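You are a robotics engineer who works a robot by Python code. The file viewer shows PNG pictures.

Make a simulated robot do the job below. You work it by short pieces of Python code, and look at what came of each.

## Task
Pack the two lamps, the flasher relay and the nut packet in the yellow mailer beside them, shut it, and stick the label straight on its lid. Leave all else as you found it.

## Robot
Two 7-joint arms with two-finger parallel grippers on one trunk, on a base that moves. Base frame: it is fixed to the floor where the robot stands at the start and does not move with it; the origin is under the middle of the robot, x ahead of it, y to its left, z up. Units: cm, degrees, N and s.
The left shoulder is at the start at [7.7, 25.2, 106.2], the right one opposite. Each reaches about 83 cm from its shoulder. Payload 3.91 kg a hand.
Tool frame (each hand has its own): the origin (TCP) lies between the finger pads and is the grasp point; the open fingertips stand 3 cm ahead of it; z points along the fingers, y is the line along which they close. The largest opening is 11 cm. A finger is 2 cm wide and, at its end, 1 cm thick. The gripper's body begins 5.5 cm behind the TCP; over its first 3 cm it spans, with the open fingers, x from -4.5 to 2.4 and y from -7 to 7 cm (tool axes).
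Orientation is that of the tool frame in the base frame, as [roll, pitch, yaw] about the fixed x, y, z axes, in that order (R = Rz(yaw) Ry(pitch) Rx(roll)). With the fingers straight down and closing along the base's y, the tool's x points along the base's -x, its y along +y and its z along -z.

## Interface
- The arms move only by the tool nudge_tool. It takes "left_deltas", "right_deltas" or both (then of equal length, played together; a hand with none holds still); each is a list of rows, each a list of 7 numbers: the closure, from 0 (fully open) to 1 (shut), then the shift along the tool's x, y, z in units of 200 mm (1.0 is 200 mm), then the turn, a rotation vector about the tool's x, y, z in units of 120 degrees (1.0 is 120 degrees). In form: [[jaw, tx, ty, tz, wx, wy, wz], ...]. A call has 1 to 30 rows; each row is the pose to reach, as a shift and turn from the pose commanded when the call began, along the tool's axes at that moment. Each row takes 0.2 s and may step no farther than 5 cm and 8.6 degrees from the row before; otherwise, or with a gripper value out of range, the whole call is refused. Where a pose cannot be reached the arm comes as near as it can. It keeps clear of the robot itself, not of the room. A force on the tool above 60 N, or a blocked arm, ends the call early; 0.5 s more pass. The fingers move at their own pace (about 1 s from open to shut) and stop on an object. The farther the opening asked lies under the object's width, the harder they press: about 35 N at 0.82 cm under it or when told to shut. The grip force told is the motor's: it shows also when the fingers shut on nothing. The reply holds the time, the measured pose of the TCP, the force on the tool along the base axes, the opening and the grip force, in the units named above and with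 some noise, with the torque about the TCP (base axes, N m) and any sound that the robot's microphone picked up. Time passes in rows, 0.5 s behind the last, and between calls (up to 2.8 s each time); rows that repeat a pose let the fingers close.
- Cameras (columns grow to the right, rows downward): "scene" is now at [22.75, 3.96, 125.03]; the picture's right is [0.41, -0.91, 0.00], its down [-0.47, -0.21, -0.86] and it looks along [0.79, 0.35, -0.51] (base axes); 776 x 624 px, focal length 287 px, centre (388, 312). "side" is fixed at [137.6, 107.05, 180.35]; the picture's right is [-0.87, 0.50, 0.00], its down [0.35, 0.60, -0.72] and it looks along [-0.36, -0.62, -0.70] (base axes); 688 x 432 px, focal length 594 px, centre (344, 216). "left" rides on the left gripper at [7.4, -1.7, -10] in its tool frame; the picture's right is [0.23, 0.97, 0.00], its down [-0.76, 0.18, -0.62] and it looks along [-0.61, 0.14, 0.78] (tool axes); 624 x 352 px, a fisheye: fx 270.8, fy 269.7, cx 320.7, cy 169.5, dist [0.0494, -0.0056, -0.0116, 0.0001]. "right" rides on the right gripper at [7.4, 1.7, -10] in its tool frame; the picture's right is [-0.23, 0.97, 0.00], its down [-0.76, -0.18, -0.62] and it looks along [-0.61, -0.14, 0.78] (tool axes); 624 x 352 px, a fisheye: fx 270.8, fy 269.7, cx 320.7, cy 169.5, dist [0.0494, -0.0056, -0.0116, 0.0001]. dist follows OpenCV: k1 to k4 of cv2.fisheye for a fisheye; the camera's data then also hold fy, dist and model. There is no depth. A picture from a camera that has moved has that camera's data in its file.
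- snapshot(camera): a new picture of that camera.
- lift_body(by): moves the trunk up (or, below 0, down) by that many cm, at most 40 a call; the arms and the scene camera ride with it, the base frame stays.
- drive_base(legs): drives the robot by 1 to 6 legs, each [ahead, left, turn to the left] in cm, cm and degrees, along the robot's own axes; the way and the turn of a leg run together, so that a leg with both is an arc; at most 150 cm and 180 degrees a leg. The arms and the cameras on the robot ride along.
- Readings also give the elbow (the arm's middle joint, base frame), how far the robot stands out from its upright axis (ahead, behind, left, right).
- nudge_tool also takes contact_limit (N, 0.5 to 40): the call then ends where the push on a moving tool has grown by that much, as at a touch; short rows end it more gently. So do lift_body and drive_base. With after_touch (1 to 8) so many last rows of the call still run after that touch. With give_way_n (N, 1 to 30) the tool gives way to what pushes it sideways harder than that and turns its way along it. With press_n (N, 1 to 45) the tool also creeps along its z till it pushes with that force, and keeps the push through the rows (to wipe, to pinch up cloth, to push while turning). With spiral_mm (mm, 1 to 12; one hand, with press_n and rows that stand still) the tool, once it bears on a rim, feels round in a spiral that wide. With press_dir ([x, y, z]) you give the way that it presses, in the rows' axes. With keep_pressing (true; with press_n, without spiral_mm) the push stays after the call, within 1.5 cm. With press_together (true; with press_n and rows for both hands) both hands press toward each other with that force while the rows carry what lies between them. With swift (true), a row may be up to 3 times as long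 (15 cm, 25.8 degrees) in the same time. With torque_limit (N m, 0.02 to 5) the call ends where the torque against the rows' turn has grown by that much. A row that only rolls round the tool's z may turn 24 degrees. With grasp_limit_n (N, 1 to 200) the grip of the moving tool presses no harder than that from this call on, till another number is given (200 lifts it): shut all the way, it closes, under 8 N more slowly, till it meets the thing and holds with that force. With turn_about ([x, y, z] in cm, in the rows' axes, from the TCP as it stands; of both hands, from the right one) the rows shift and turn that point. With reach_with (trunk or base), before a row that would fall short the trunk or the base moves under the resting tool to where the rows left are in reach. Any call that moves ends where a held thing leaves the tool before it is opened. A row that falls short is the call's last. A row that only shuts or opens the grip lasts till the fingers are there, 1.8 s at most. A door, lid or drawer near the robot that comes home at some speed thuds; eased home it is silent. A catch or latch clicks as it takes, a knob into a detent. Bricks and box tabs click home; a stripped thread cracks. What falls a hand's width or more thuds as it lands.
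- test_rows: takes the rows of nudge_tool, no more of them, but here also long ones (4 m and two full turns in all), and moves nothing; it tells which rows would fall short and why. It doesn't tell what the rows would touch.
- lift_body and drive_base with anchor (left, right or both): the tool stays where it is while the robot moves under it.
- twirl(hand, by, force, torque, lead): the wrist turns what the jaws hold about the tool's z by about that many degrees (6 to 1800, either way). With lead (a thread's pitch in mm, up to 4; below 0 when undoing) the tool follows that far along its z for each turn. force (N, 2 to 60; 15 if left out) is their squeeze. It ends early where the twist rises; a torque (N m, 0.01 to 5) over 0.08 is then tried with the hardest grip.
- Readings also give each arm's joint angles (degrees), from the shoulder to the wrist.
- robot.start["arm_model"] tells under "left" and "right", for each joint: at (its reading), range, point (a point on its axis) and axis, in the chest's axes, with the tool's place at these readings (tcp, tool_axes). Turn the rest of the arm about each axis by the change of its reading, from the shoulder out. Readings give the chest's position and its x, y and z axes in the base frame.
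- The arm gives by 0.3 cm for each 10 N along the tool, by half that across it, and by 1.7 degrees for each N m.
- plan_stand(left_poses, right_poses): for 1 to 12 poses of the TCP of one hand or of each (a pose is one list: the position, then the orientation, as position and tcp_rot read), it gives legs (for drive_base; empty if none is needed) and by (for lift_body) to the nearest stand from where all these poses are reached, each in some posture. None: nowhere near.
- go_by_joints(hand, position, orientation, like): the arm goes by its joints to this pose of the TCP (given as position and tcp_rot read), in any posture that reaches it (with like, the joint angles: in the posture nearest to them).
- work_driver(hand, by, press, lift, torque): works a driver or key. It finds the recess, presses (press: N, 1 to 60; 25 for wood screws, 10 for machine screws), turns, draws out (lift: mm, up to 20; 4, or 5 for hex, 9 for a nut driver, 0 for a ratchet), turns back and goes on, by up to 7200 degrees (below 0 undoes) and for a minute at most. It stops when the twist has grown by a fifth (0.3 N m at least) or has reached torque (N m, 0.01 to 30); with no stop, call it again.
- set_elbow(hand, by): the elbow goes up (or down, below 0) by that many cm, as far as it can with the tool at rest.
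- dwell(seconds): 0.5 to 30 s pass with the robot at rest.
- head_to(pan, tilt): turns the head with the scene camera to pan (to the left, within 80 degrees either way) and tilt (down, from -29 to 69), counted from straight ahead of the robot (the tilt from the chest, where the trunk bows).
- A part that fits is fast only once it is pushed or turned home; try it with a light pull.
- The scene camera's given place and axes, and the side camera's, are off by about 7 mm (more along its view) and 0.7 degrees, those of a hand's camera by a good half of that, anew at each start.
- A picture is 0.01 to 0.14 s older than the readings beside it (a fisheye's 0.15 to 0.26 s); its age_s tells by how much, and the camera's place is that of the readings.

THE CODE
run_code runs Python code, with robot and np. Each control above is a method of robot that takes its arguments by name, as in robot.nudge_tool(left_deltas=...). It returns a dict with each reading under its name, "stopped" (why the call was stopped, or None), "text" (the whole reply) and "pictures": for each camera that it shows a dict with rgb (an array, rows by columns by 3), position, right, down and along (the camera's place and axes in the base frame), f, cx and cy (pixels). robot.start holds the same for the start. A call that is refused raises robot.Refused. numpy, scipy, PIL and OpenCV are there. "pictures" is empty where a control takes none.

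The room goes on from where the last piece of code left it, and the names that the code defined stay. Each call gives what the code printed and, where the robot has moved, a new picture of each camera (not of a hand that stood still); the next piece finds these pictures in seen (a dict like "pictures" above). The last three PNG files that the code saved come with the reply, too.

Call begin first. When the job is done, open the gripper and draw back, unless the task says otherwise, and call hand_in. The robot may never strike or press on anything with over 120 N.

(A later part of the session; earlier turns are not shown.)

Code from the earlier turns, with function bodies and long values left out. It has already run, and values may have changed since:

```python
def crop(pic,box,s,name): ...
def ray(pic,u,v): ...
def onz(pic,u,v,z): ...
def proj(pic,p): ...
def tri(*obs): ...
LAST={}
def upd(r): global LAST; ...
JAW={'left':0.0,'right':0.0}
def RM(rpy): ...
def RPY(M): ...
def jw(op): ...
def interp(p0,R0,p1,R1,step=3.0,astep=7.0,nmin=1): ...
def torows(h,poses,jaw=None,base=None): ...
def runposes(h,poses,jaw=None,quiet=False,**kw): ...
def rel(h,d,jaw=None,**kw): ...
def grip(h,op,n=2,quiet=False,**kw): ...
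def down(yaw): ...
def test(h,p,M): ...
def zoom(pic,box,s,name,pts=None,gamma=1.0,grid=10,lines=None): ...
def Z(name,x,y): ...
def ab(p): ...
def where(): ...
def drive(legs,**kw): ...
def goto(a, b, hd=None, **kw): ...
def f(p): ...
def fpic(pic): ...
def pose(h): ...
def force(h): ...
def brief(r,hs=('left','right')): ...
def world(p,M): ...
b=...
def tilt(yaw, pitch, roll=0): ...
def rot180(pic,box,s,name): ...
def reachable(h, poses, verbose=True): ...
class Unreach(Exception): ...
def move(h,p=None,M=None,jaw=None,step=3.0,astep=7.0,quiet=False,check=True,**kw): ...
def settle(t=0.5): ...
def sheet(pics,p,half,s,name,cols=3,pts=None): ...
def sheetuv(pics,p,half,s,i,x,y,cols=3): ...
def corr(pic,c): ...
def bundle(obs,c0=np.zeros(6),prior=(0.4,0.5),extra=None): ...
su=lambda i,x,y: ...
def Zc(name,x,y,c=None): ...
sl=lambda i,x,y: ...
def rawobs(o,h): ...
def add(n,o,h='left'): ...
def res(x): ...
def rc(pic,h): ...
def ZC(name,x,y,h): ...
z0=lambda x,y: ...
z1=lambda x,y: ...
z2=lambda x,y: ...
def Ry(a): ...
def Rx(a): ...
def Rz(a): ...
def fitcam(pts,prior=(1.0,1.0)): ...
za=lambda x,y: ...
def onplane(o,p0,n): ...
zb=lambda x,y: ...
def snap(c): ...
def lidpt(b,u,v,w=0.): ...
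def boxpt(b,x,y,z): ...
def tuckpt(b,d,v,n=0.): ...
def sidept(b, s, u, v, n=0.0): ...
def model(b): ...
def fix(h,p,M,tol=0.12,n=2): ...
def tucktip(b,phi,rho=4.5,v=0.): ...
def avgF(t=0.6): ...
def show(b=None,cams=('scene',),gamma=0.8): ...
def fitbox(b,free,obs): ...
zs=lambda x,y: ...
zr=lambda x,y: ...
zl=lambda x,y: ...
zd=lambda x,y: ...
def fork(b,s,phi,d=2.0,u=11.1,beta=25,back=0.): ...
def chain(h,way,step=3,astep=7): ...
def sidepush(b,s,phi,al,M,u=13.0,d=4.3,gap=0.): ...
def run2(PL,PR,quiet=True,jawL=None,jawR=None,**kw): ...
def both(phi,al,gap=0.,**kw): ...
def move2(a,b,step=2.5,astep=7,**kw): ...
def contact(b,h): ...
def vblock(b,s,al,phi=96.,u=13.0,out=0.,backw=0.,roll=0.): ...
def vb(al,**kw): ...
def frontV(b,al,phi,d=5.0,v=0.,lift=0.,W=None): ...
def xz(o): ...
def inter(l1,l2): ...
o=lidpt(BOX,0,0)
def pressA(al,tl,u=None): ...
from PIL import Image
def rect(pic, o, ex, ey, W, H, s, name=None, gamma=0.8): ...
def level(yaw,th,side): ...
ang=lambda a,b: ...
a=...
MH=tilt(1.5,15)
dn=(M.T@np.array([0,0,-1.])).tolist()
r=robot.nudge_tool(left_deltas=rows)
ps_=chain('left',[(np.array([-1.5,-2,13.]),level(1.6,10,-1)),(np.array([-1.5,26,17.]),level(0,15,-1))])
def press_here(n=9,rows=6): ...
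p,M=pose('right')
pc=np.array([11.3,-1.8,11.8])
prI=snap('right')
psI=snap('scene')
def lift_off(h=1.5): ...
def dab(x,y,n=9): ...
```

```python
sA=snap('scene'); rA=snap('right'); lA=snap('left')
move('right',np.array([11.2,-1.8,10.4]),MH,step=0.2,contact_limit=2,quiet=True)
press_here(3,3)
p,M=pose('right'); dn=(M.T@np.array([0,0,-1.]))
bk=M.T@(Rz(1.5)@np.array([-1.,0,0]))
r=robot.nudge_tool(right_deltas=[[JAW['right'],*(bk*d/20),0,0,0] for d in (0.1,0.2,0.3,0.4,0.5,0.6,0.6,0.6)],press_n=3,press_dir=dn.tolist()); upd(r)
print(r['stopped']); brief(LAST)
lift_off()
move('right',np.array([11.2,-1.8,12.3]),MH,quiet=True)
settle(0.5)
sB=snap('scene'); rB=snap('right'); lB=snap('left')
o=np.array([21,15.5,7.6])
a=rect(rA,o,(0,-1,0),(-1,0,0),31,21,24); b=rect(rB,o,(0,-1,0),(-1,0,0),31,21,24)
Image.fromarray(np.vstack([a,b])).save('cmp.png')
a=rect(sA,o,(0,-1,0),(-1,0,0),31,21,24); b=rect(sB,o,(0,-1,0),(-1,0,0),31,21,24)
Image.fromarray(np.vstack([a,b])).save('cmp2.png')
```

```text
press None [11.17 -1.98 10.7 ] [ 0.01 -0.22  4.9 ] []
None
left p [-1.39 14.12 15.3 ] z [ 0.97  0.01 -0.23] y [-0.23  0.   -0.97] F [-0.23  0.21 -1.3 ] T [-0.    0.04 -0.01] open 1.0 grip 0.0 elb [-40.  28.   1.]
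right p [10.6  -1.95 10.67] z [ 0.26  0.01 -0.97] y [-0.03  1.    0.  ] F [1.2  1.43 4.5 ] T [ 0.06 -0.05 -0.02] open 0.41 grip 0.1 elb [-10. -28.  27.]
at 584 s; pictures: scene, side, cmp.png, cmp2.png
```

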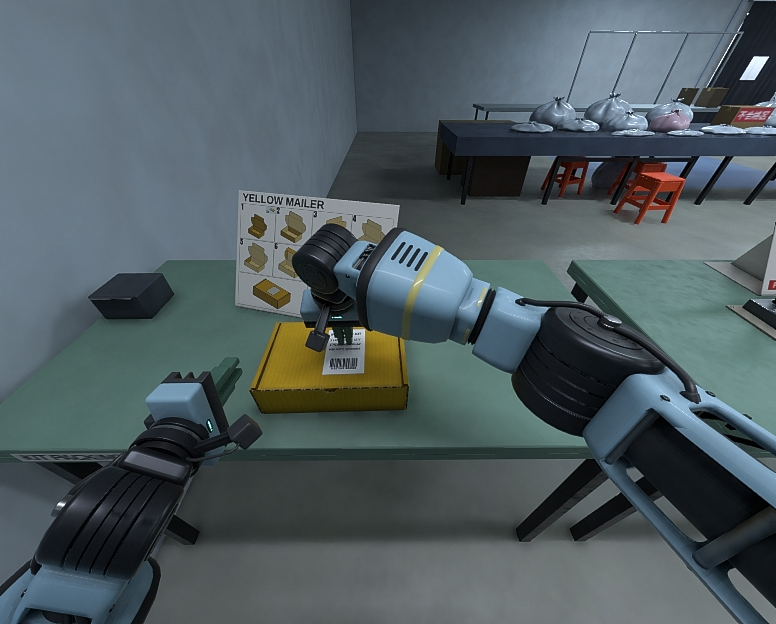

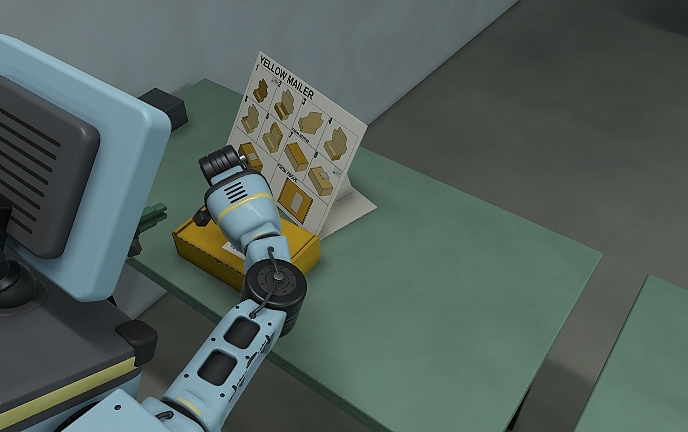

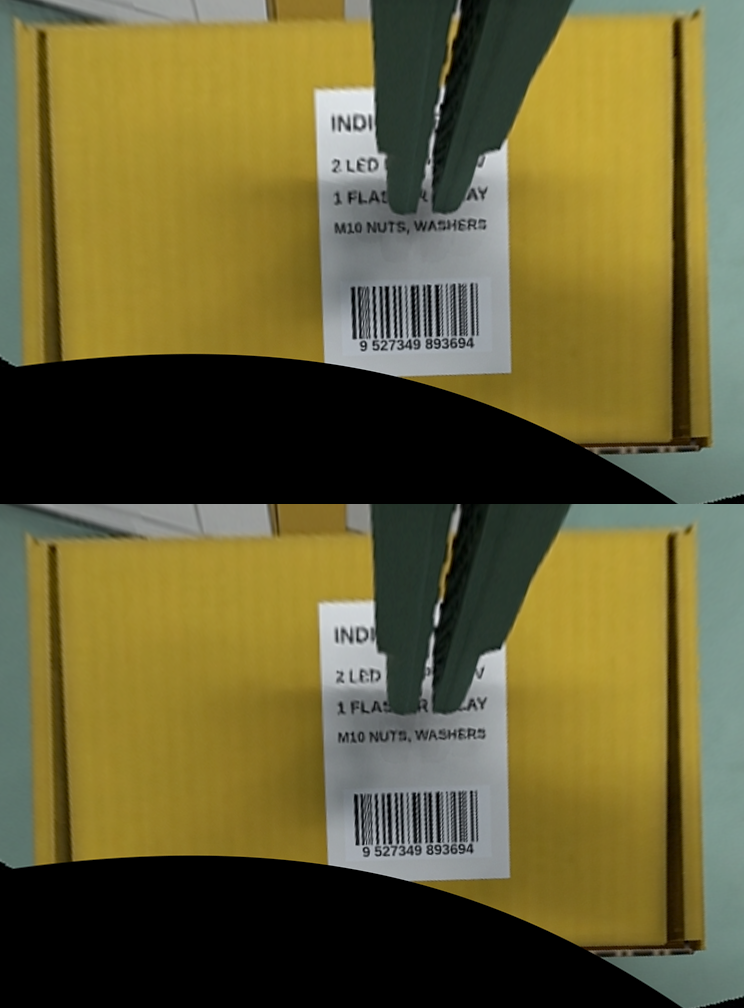

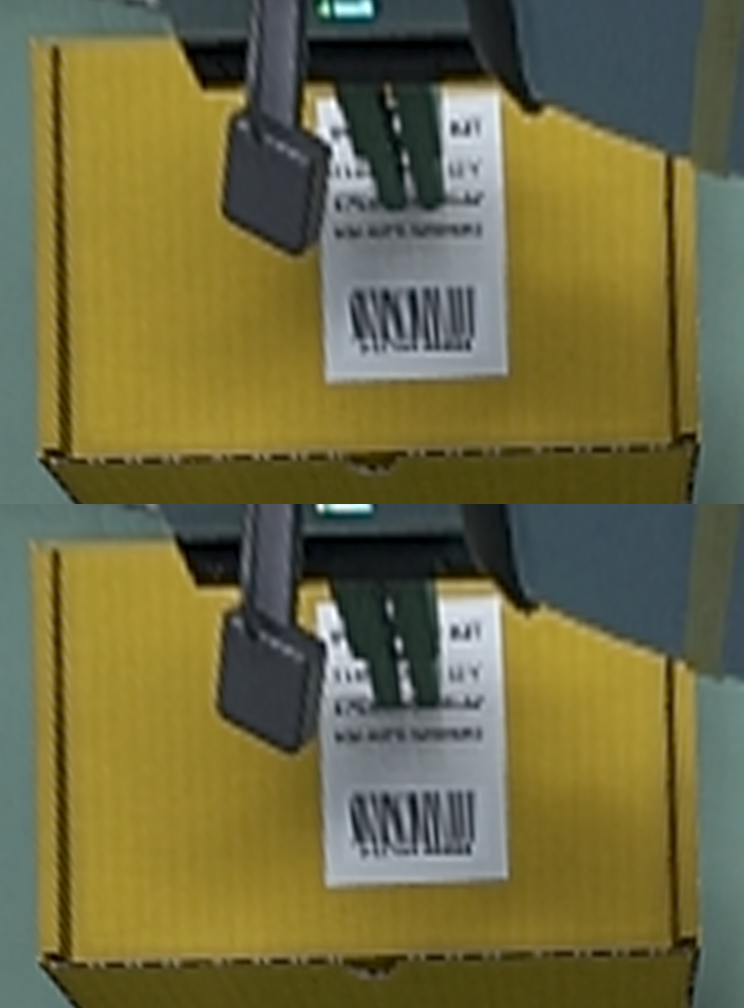

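```python
move('right',np.array([10,-3,19.]),MH,quiet=True)
move('right',np.array([14,-2,25.]),tilt(1.5,8),jaw=jw(10),quiet=True) if False else None
ps_=chain('right',[(np.array([10,-6,23.]),tilt(40,15)),(np.array([11,-8,23.]),tilt(85,13))])
assert reachable('right',ps_); runposes('right',ps_,jaw=jw(10.5))
settle(3)
rF=snap('right'); sF=snap('scene'); lF=snap('left')
o=np.array([22,16.5,7.6])
a=rect(rF,o,(0,-1,0),(-1,0,0),33,23,26); b=rect(sF,o,(0,-1,0),(-1,0,0),33,23,26)
Image.fromarray(np.vstack([a,b])).save('cmp.png')
zoom(rF,(170,0,500,220),4.4,'rF.png')
zoom(lF,(330,0,580,160),5.5,'lF.png')
```

```text
right p [10.96 -8.03 23.26] z [ 0.02  0.22 -0.97] y [-1.    0.08  0.  ] F [-0.02 -0.54 -1.1 ] T [ 0.    0.   -0.01] open 10.52 grip 0.1 elb [ -9. -34.  33.]
at 591 s; pictures: scene, right, side, cmp.png, rF.png, lF.png
```

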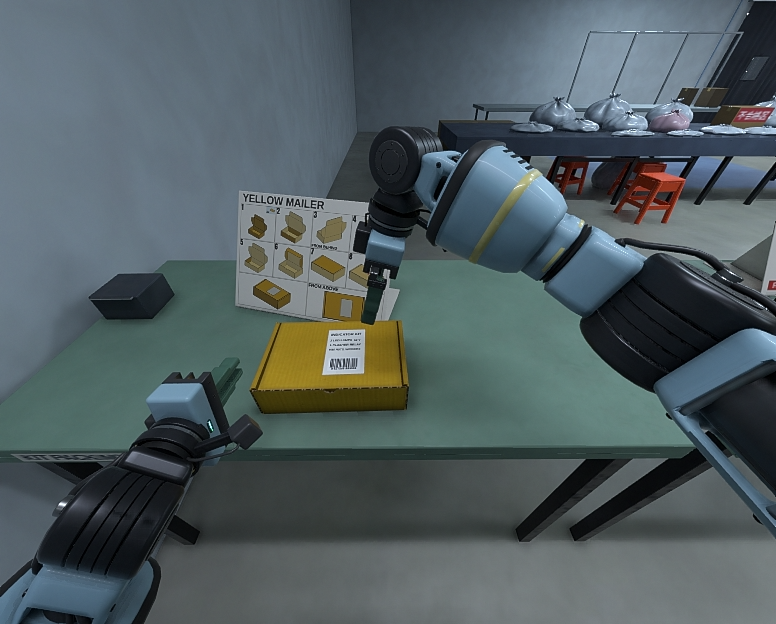

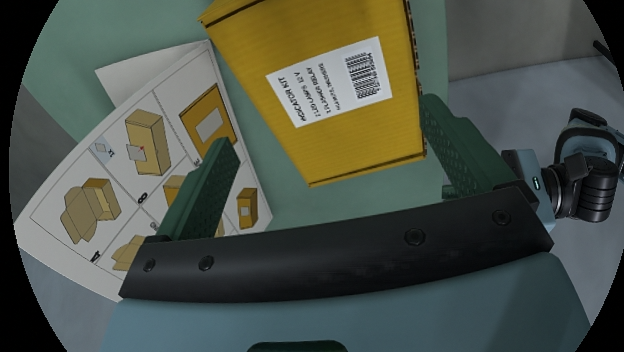

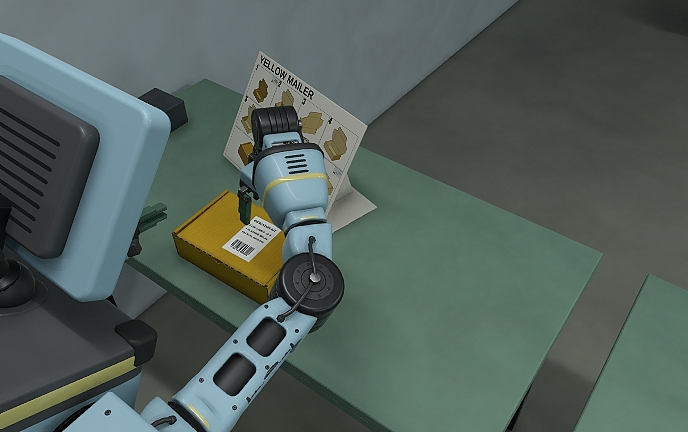

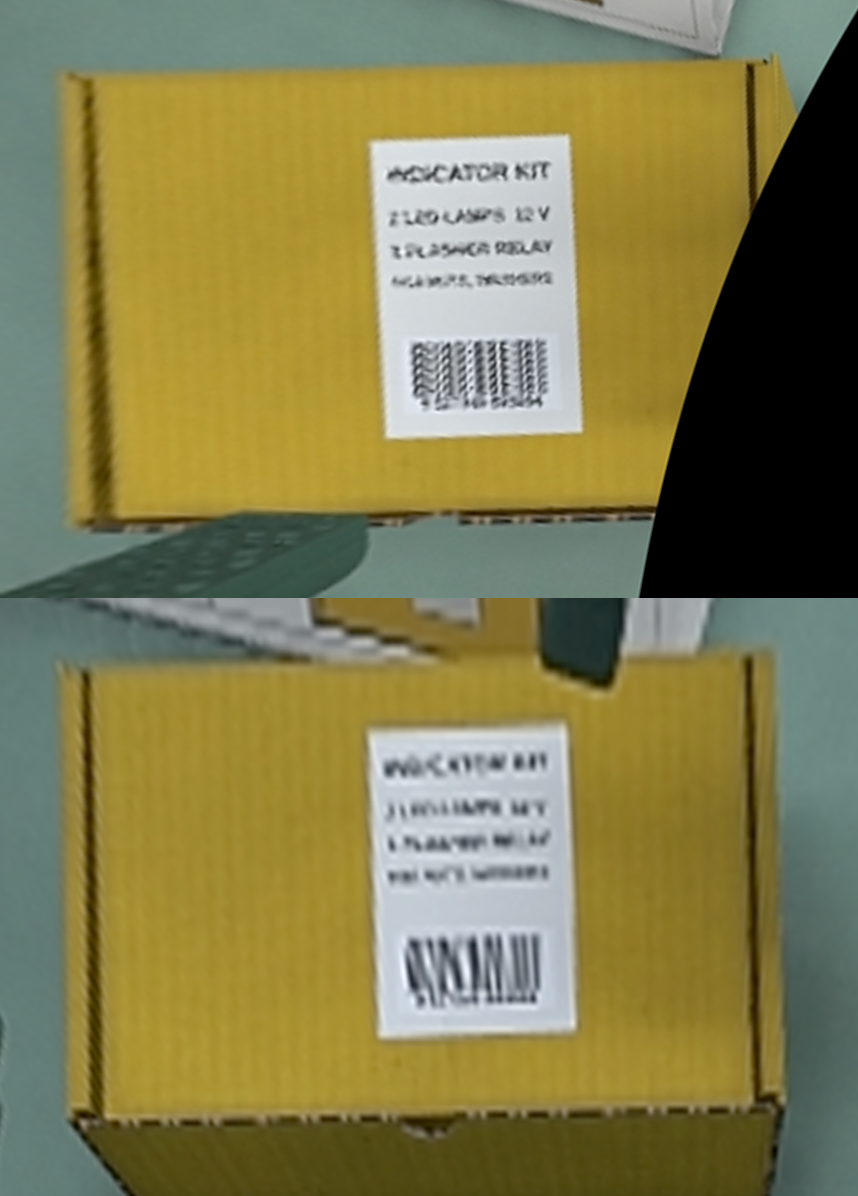

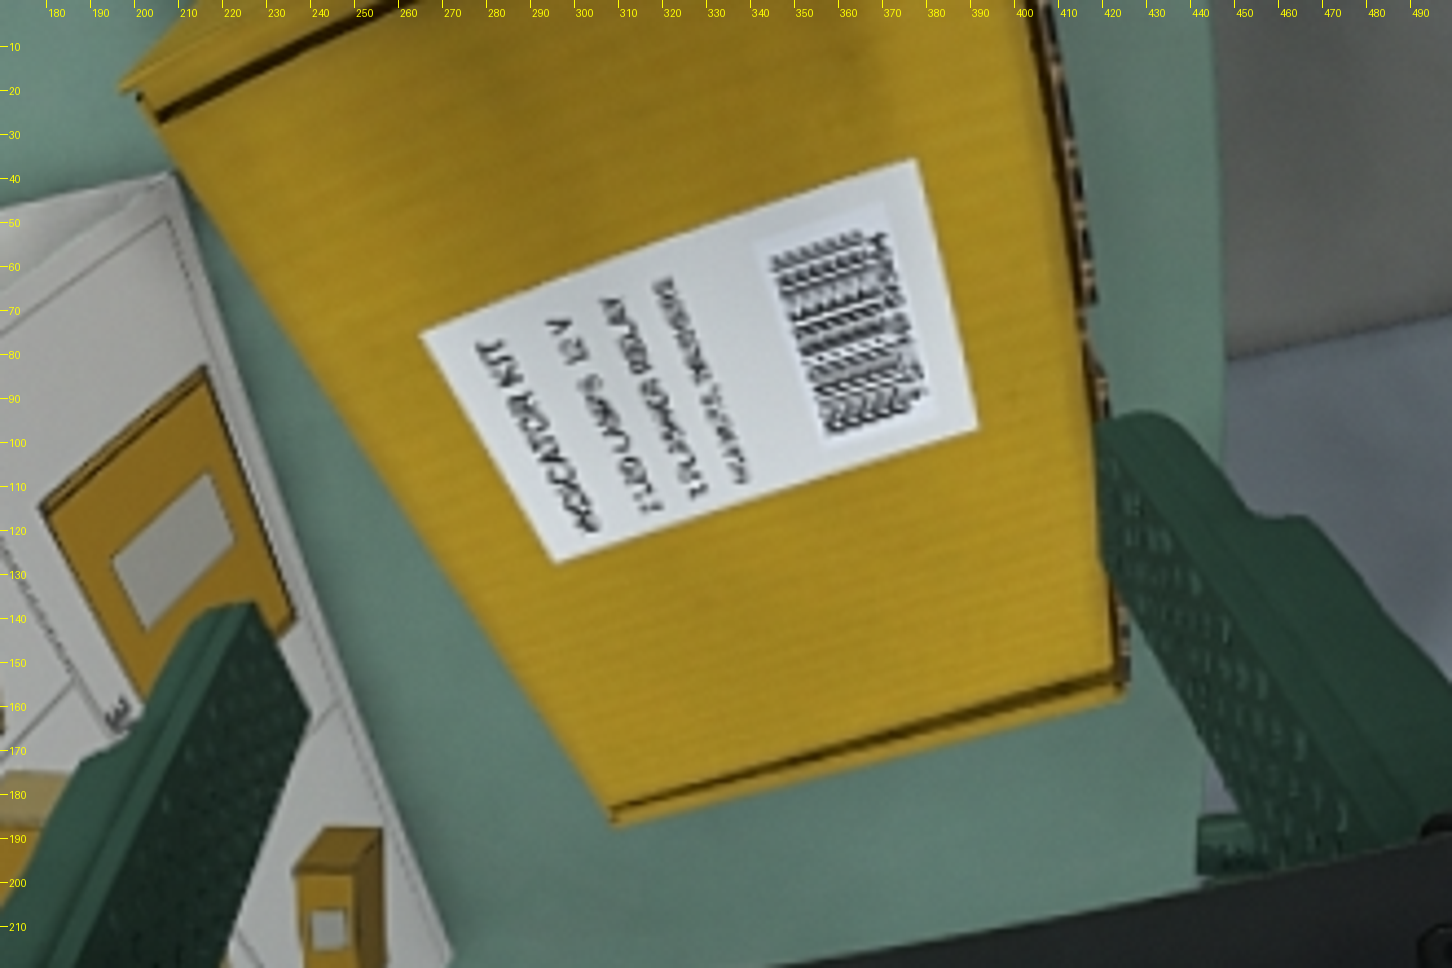

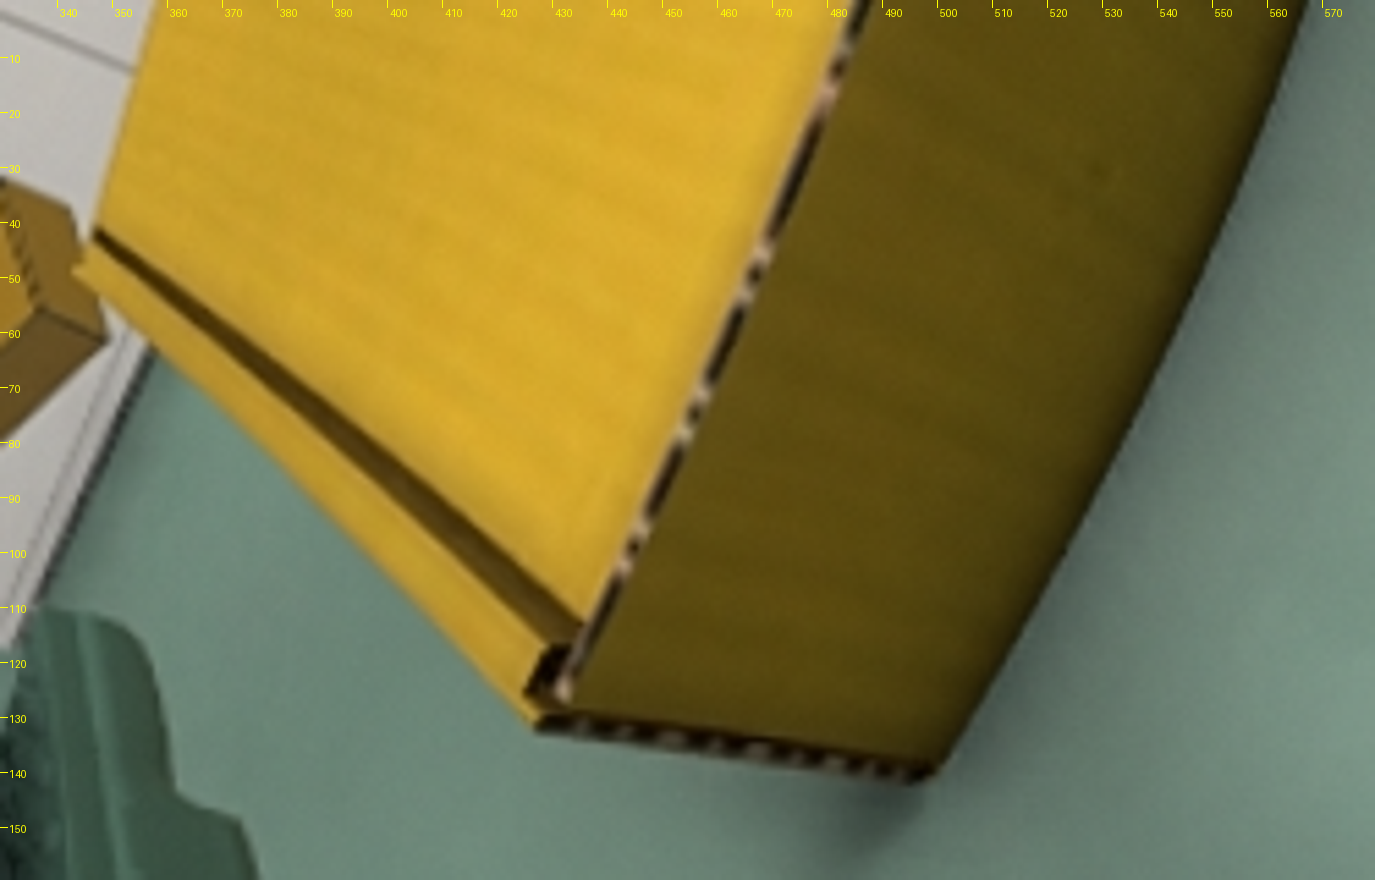

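```python
ps_=chain('right',[(np.array([2,-30,25.]),tilt(60,18))])
assert reachable('right',ps_); runposes('right',ps_)
p,M=pose('left')
try:
    move('left',np.array([1,30,19.]),level(0,25,-1),jaw=jw(10))
except Exception as e:
    print('no',e); grip('left',10)
drive([[-10,0,0]])
settle(8)
print(brief(LAST))
sG=snap('scene'); zoom(sG,(80,150,460,400),3.6,'sG.png',gamma=0.8)
dG=snap('side'); zoom(dG,(120,40,400,320),4,'dG.png',gamma=0.8)
```

```text
right p [  1.94 -29.92  24.79] z [ 0.16  0.27 -0.95] y [-0.87  0.5  -0.  ] F [0.65 0.47 0.8 ] T [0.   0.01 0.01] open 10.52 grip 0.2 elb [-18. -58.  29.]
left p [ 1.11 29.85 19.03] z [ 0.91 -0.   -0.42] y [-0.42 -0.   -0.91] F [ 0.5  -0.11  0.4 ] T [-0.   -0.01  0.01] open 9.97 grip 0.1 elb [-40.  41.  11.]
robot 171.49 55.26 -155.8 ab [179.04 -20.21] rel heading -180.10000000000002 stands [57.4, 29.7, 58.3, 55.1]
left p [-9.02 29.88 18.96] z [ 0.91  0.   -0.42] y [-0.42  0.   -0.91] F [-0.01  0.22 -0.8 ] T [ 0.02 -0.01  0.02] open 9.97 grip 0.0 elb [-50.  40.  10.]
right p [ -8.05 -29.86  24.91] z [ 0.16  0.27 -0.95] y [-0.87  0.5  -0.  ] F [-0.88 -0.26 -0.6 ] T [0.03 0.03 0.01] open 10.52 grip 0.0 elb [-28. -57.  30.]
None
at 604 s; pictures: scene, right, left, side, sG.png, dG.png
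```

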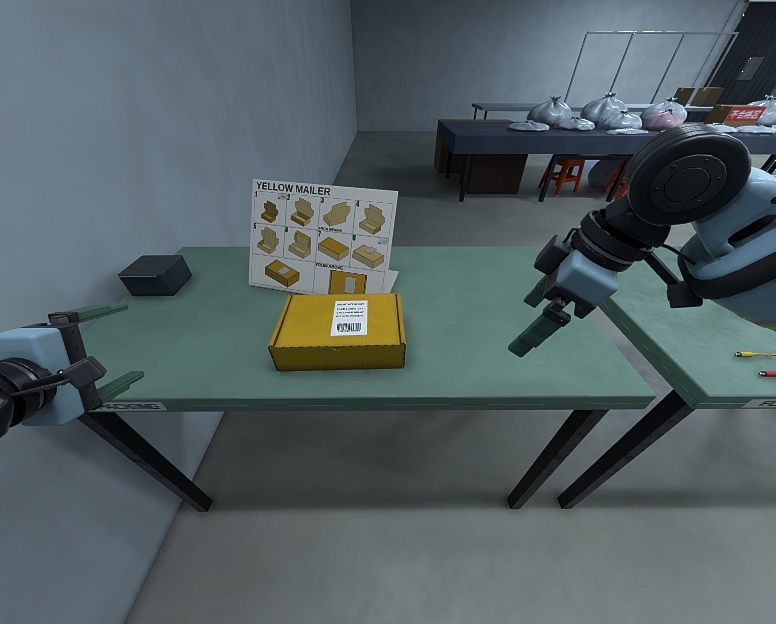

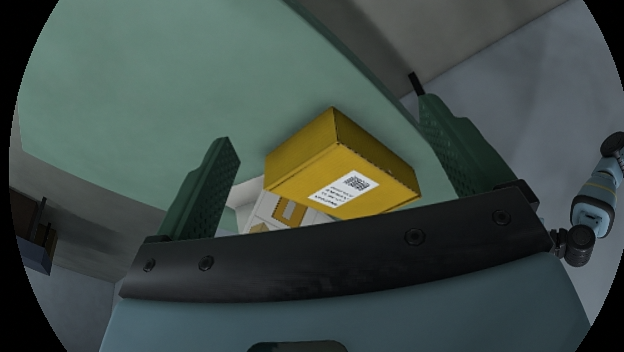

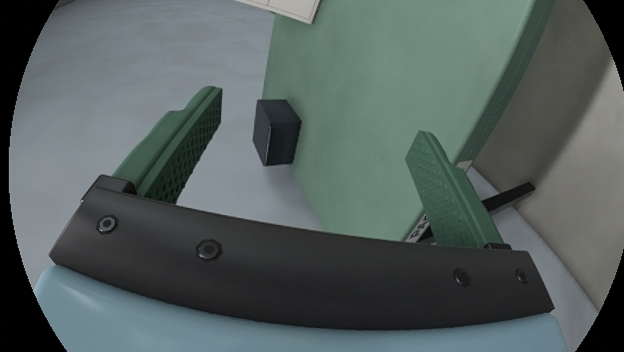

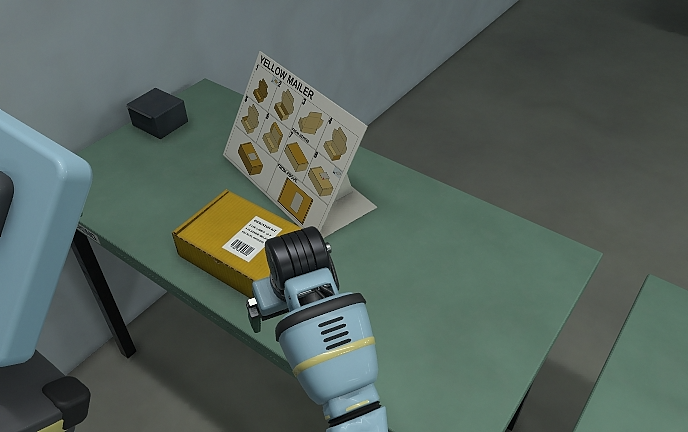

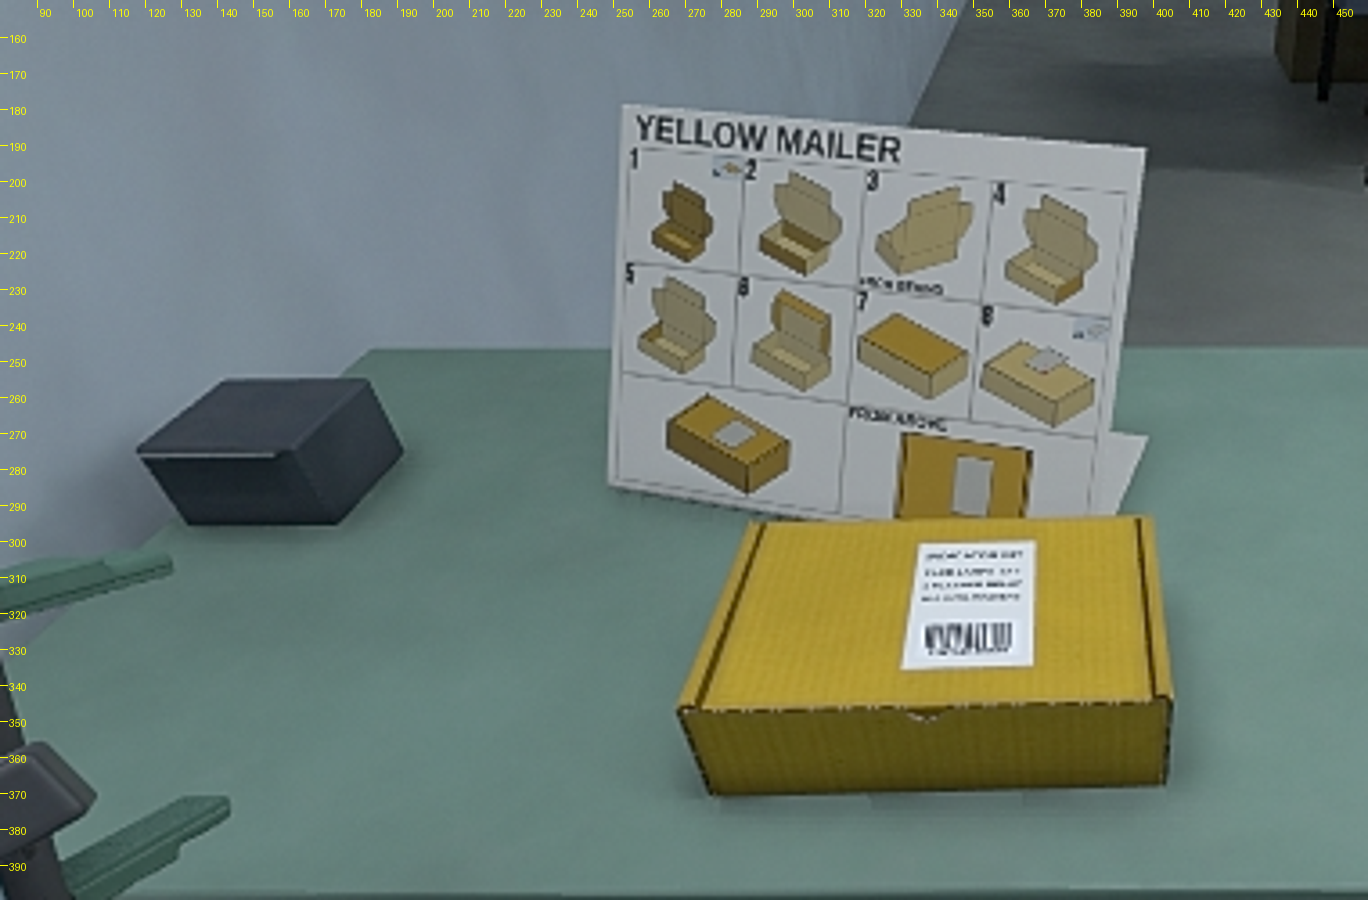

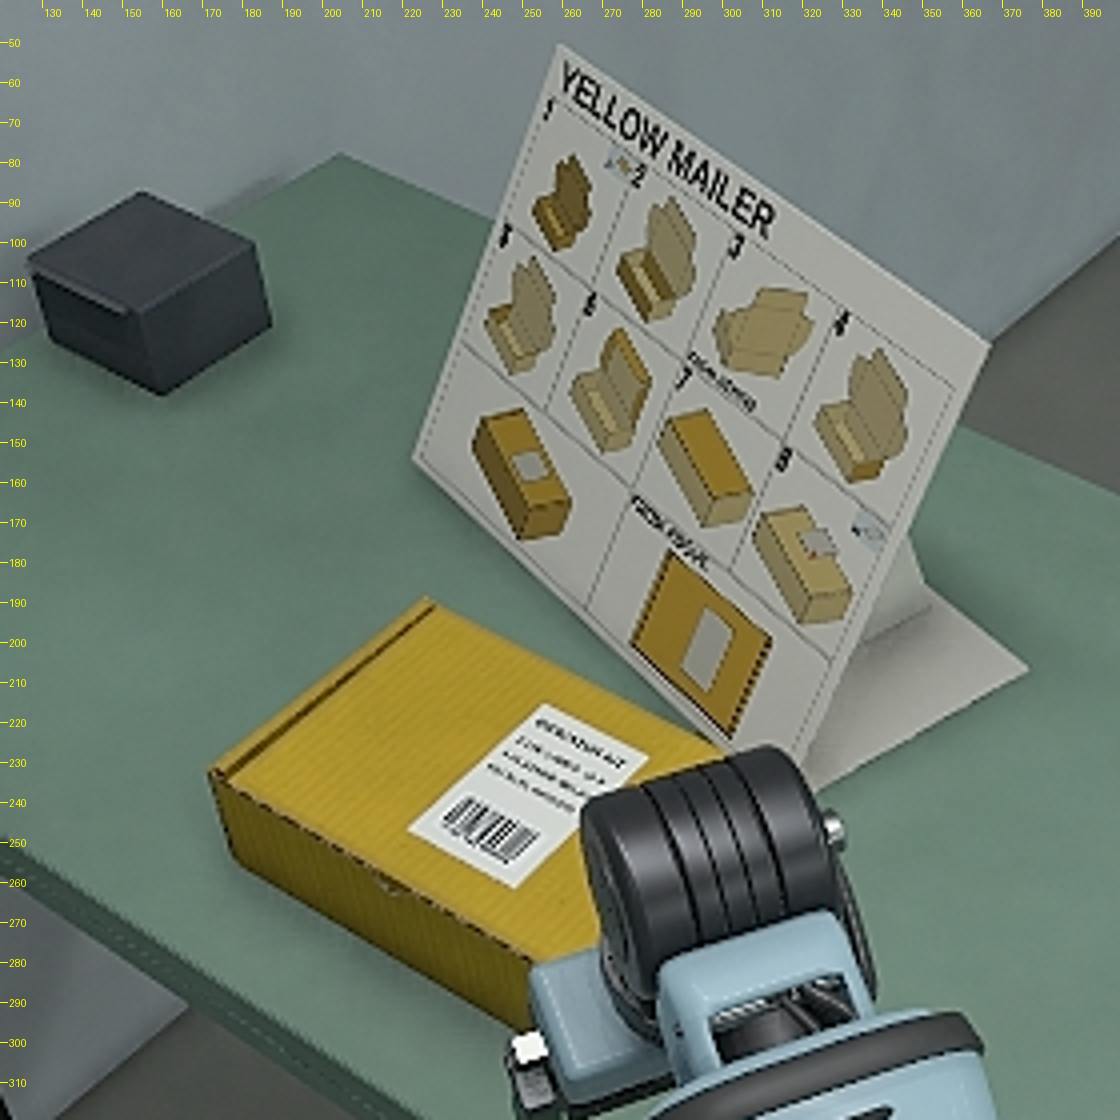

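Request:
hand_in()

```text
Handed in.
```

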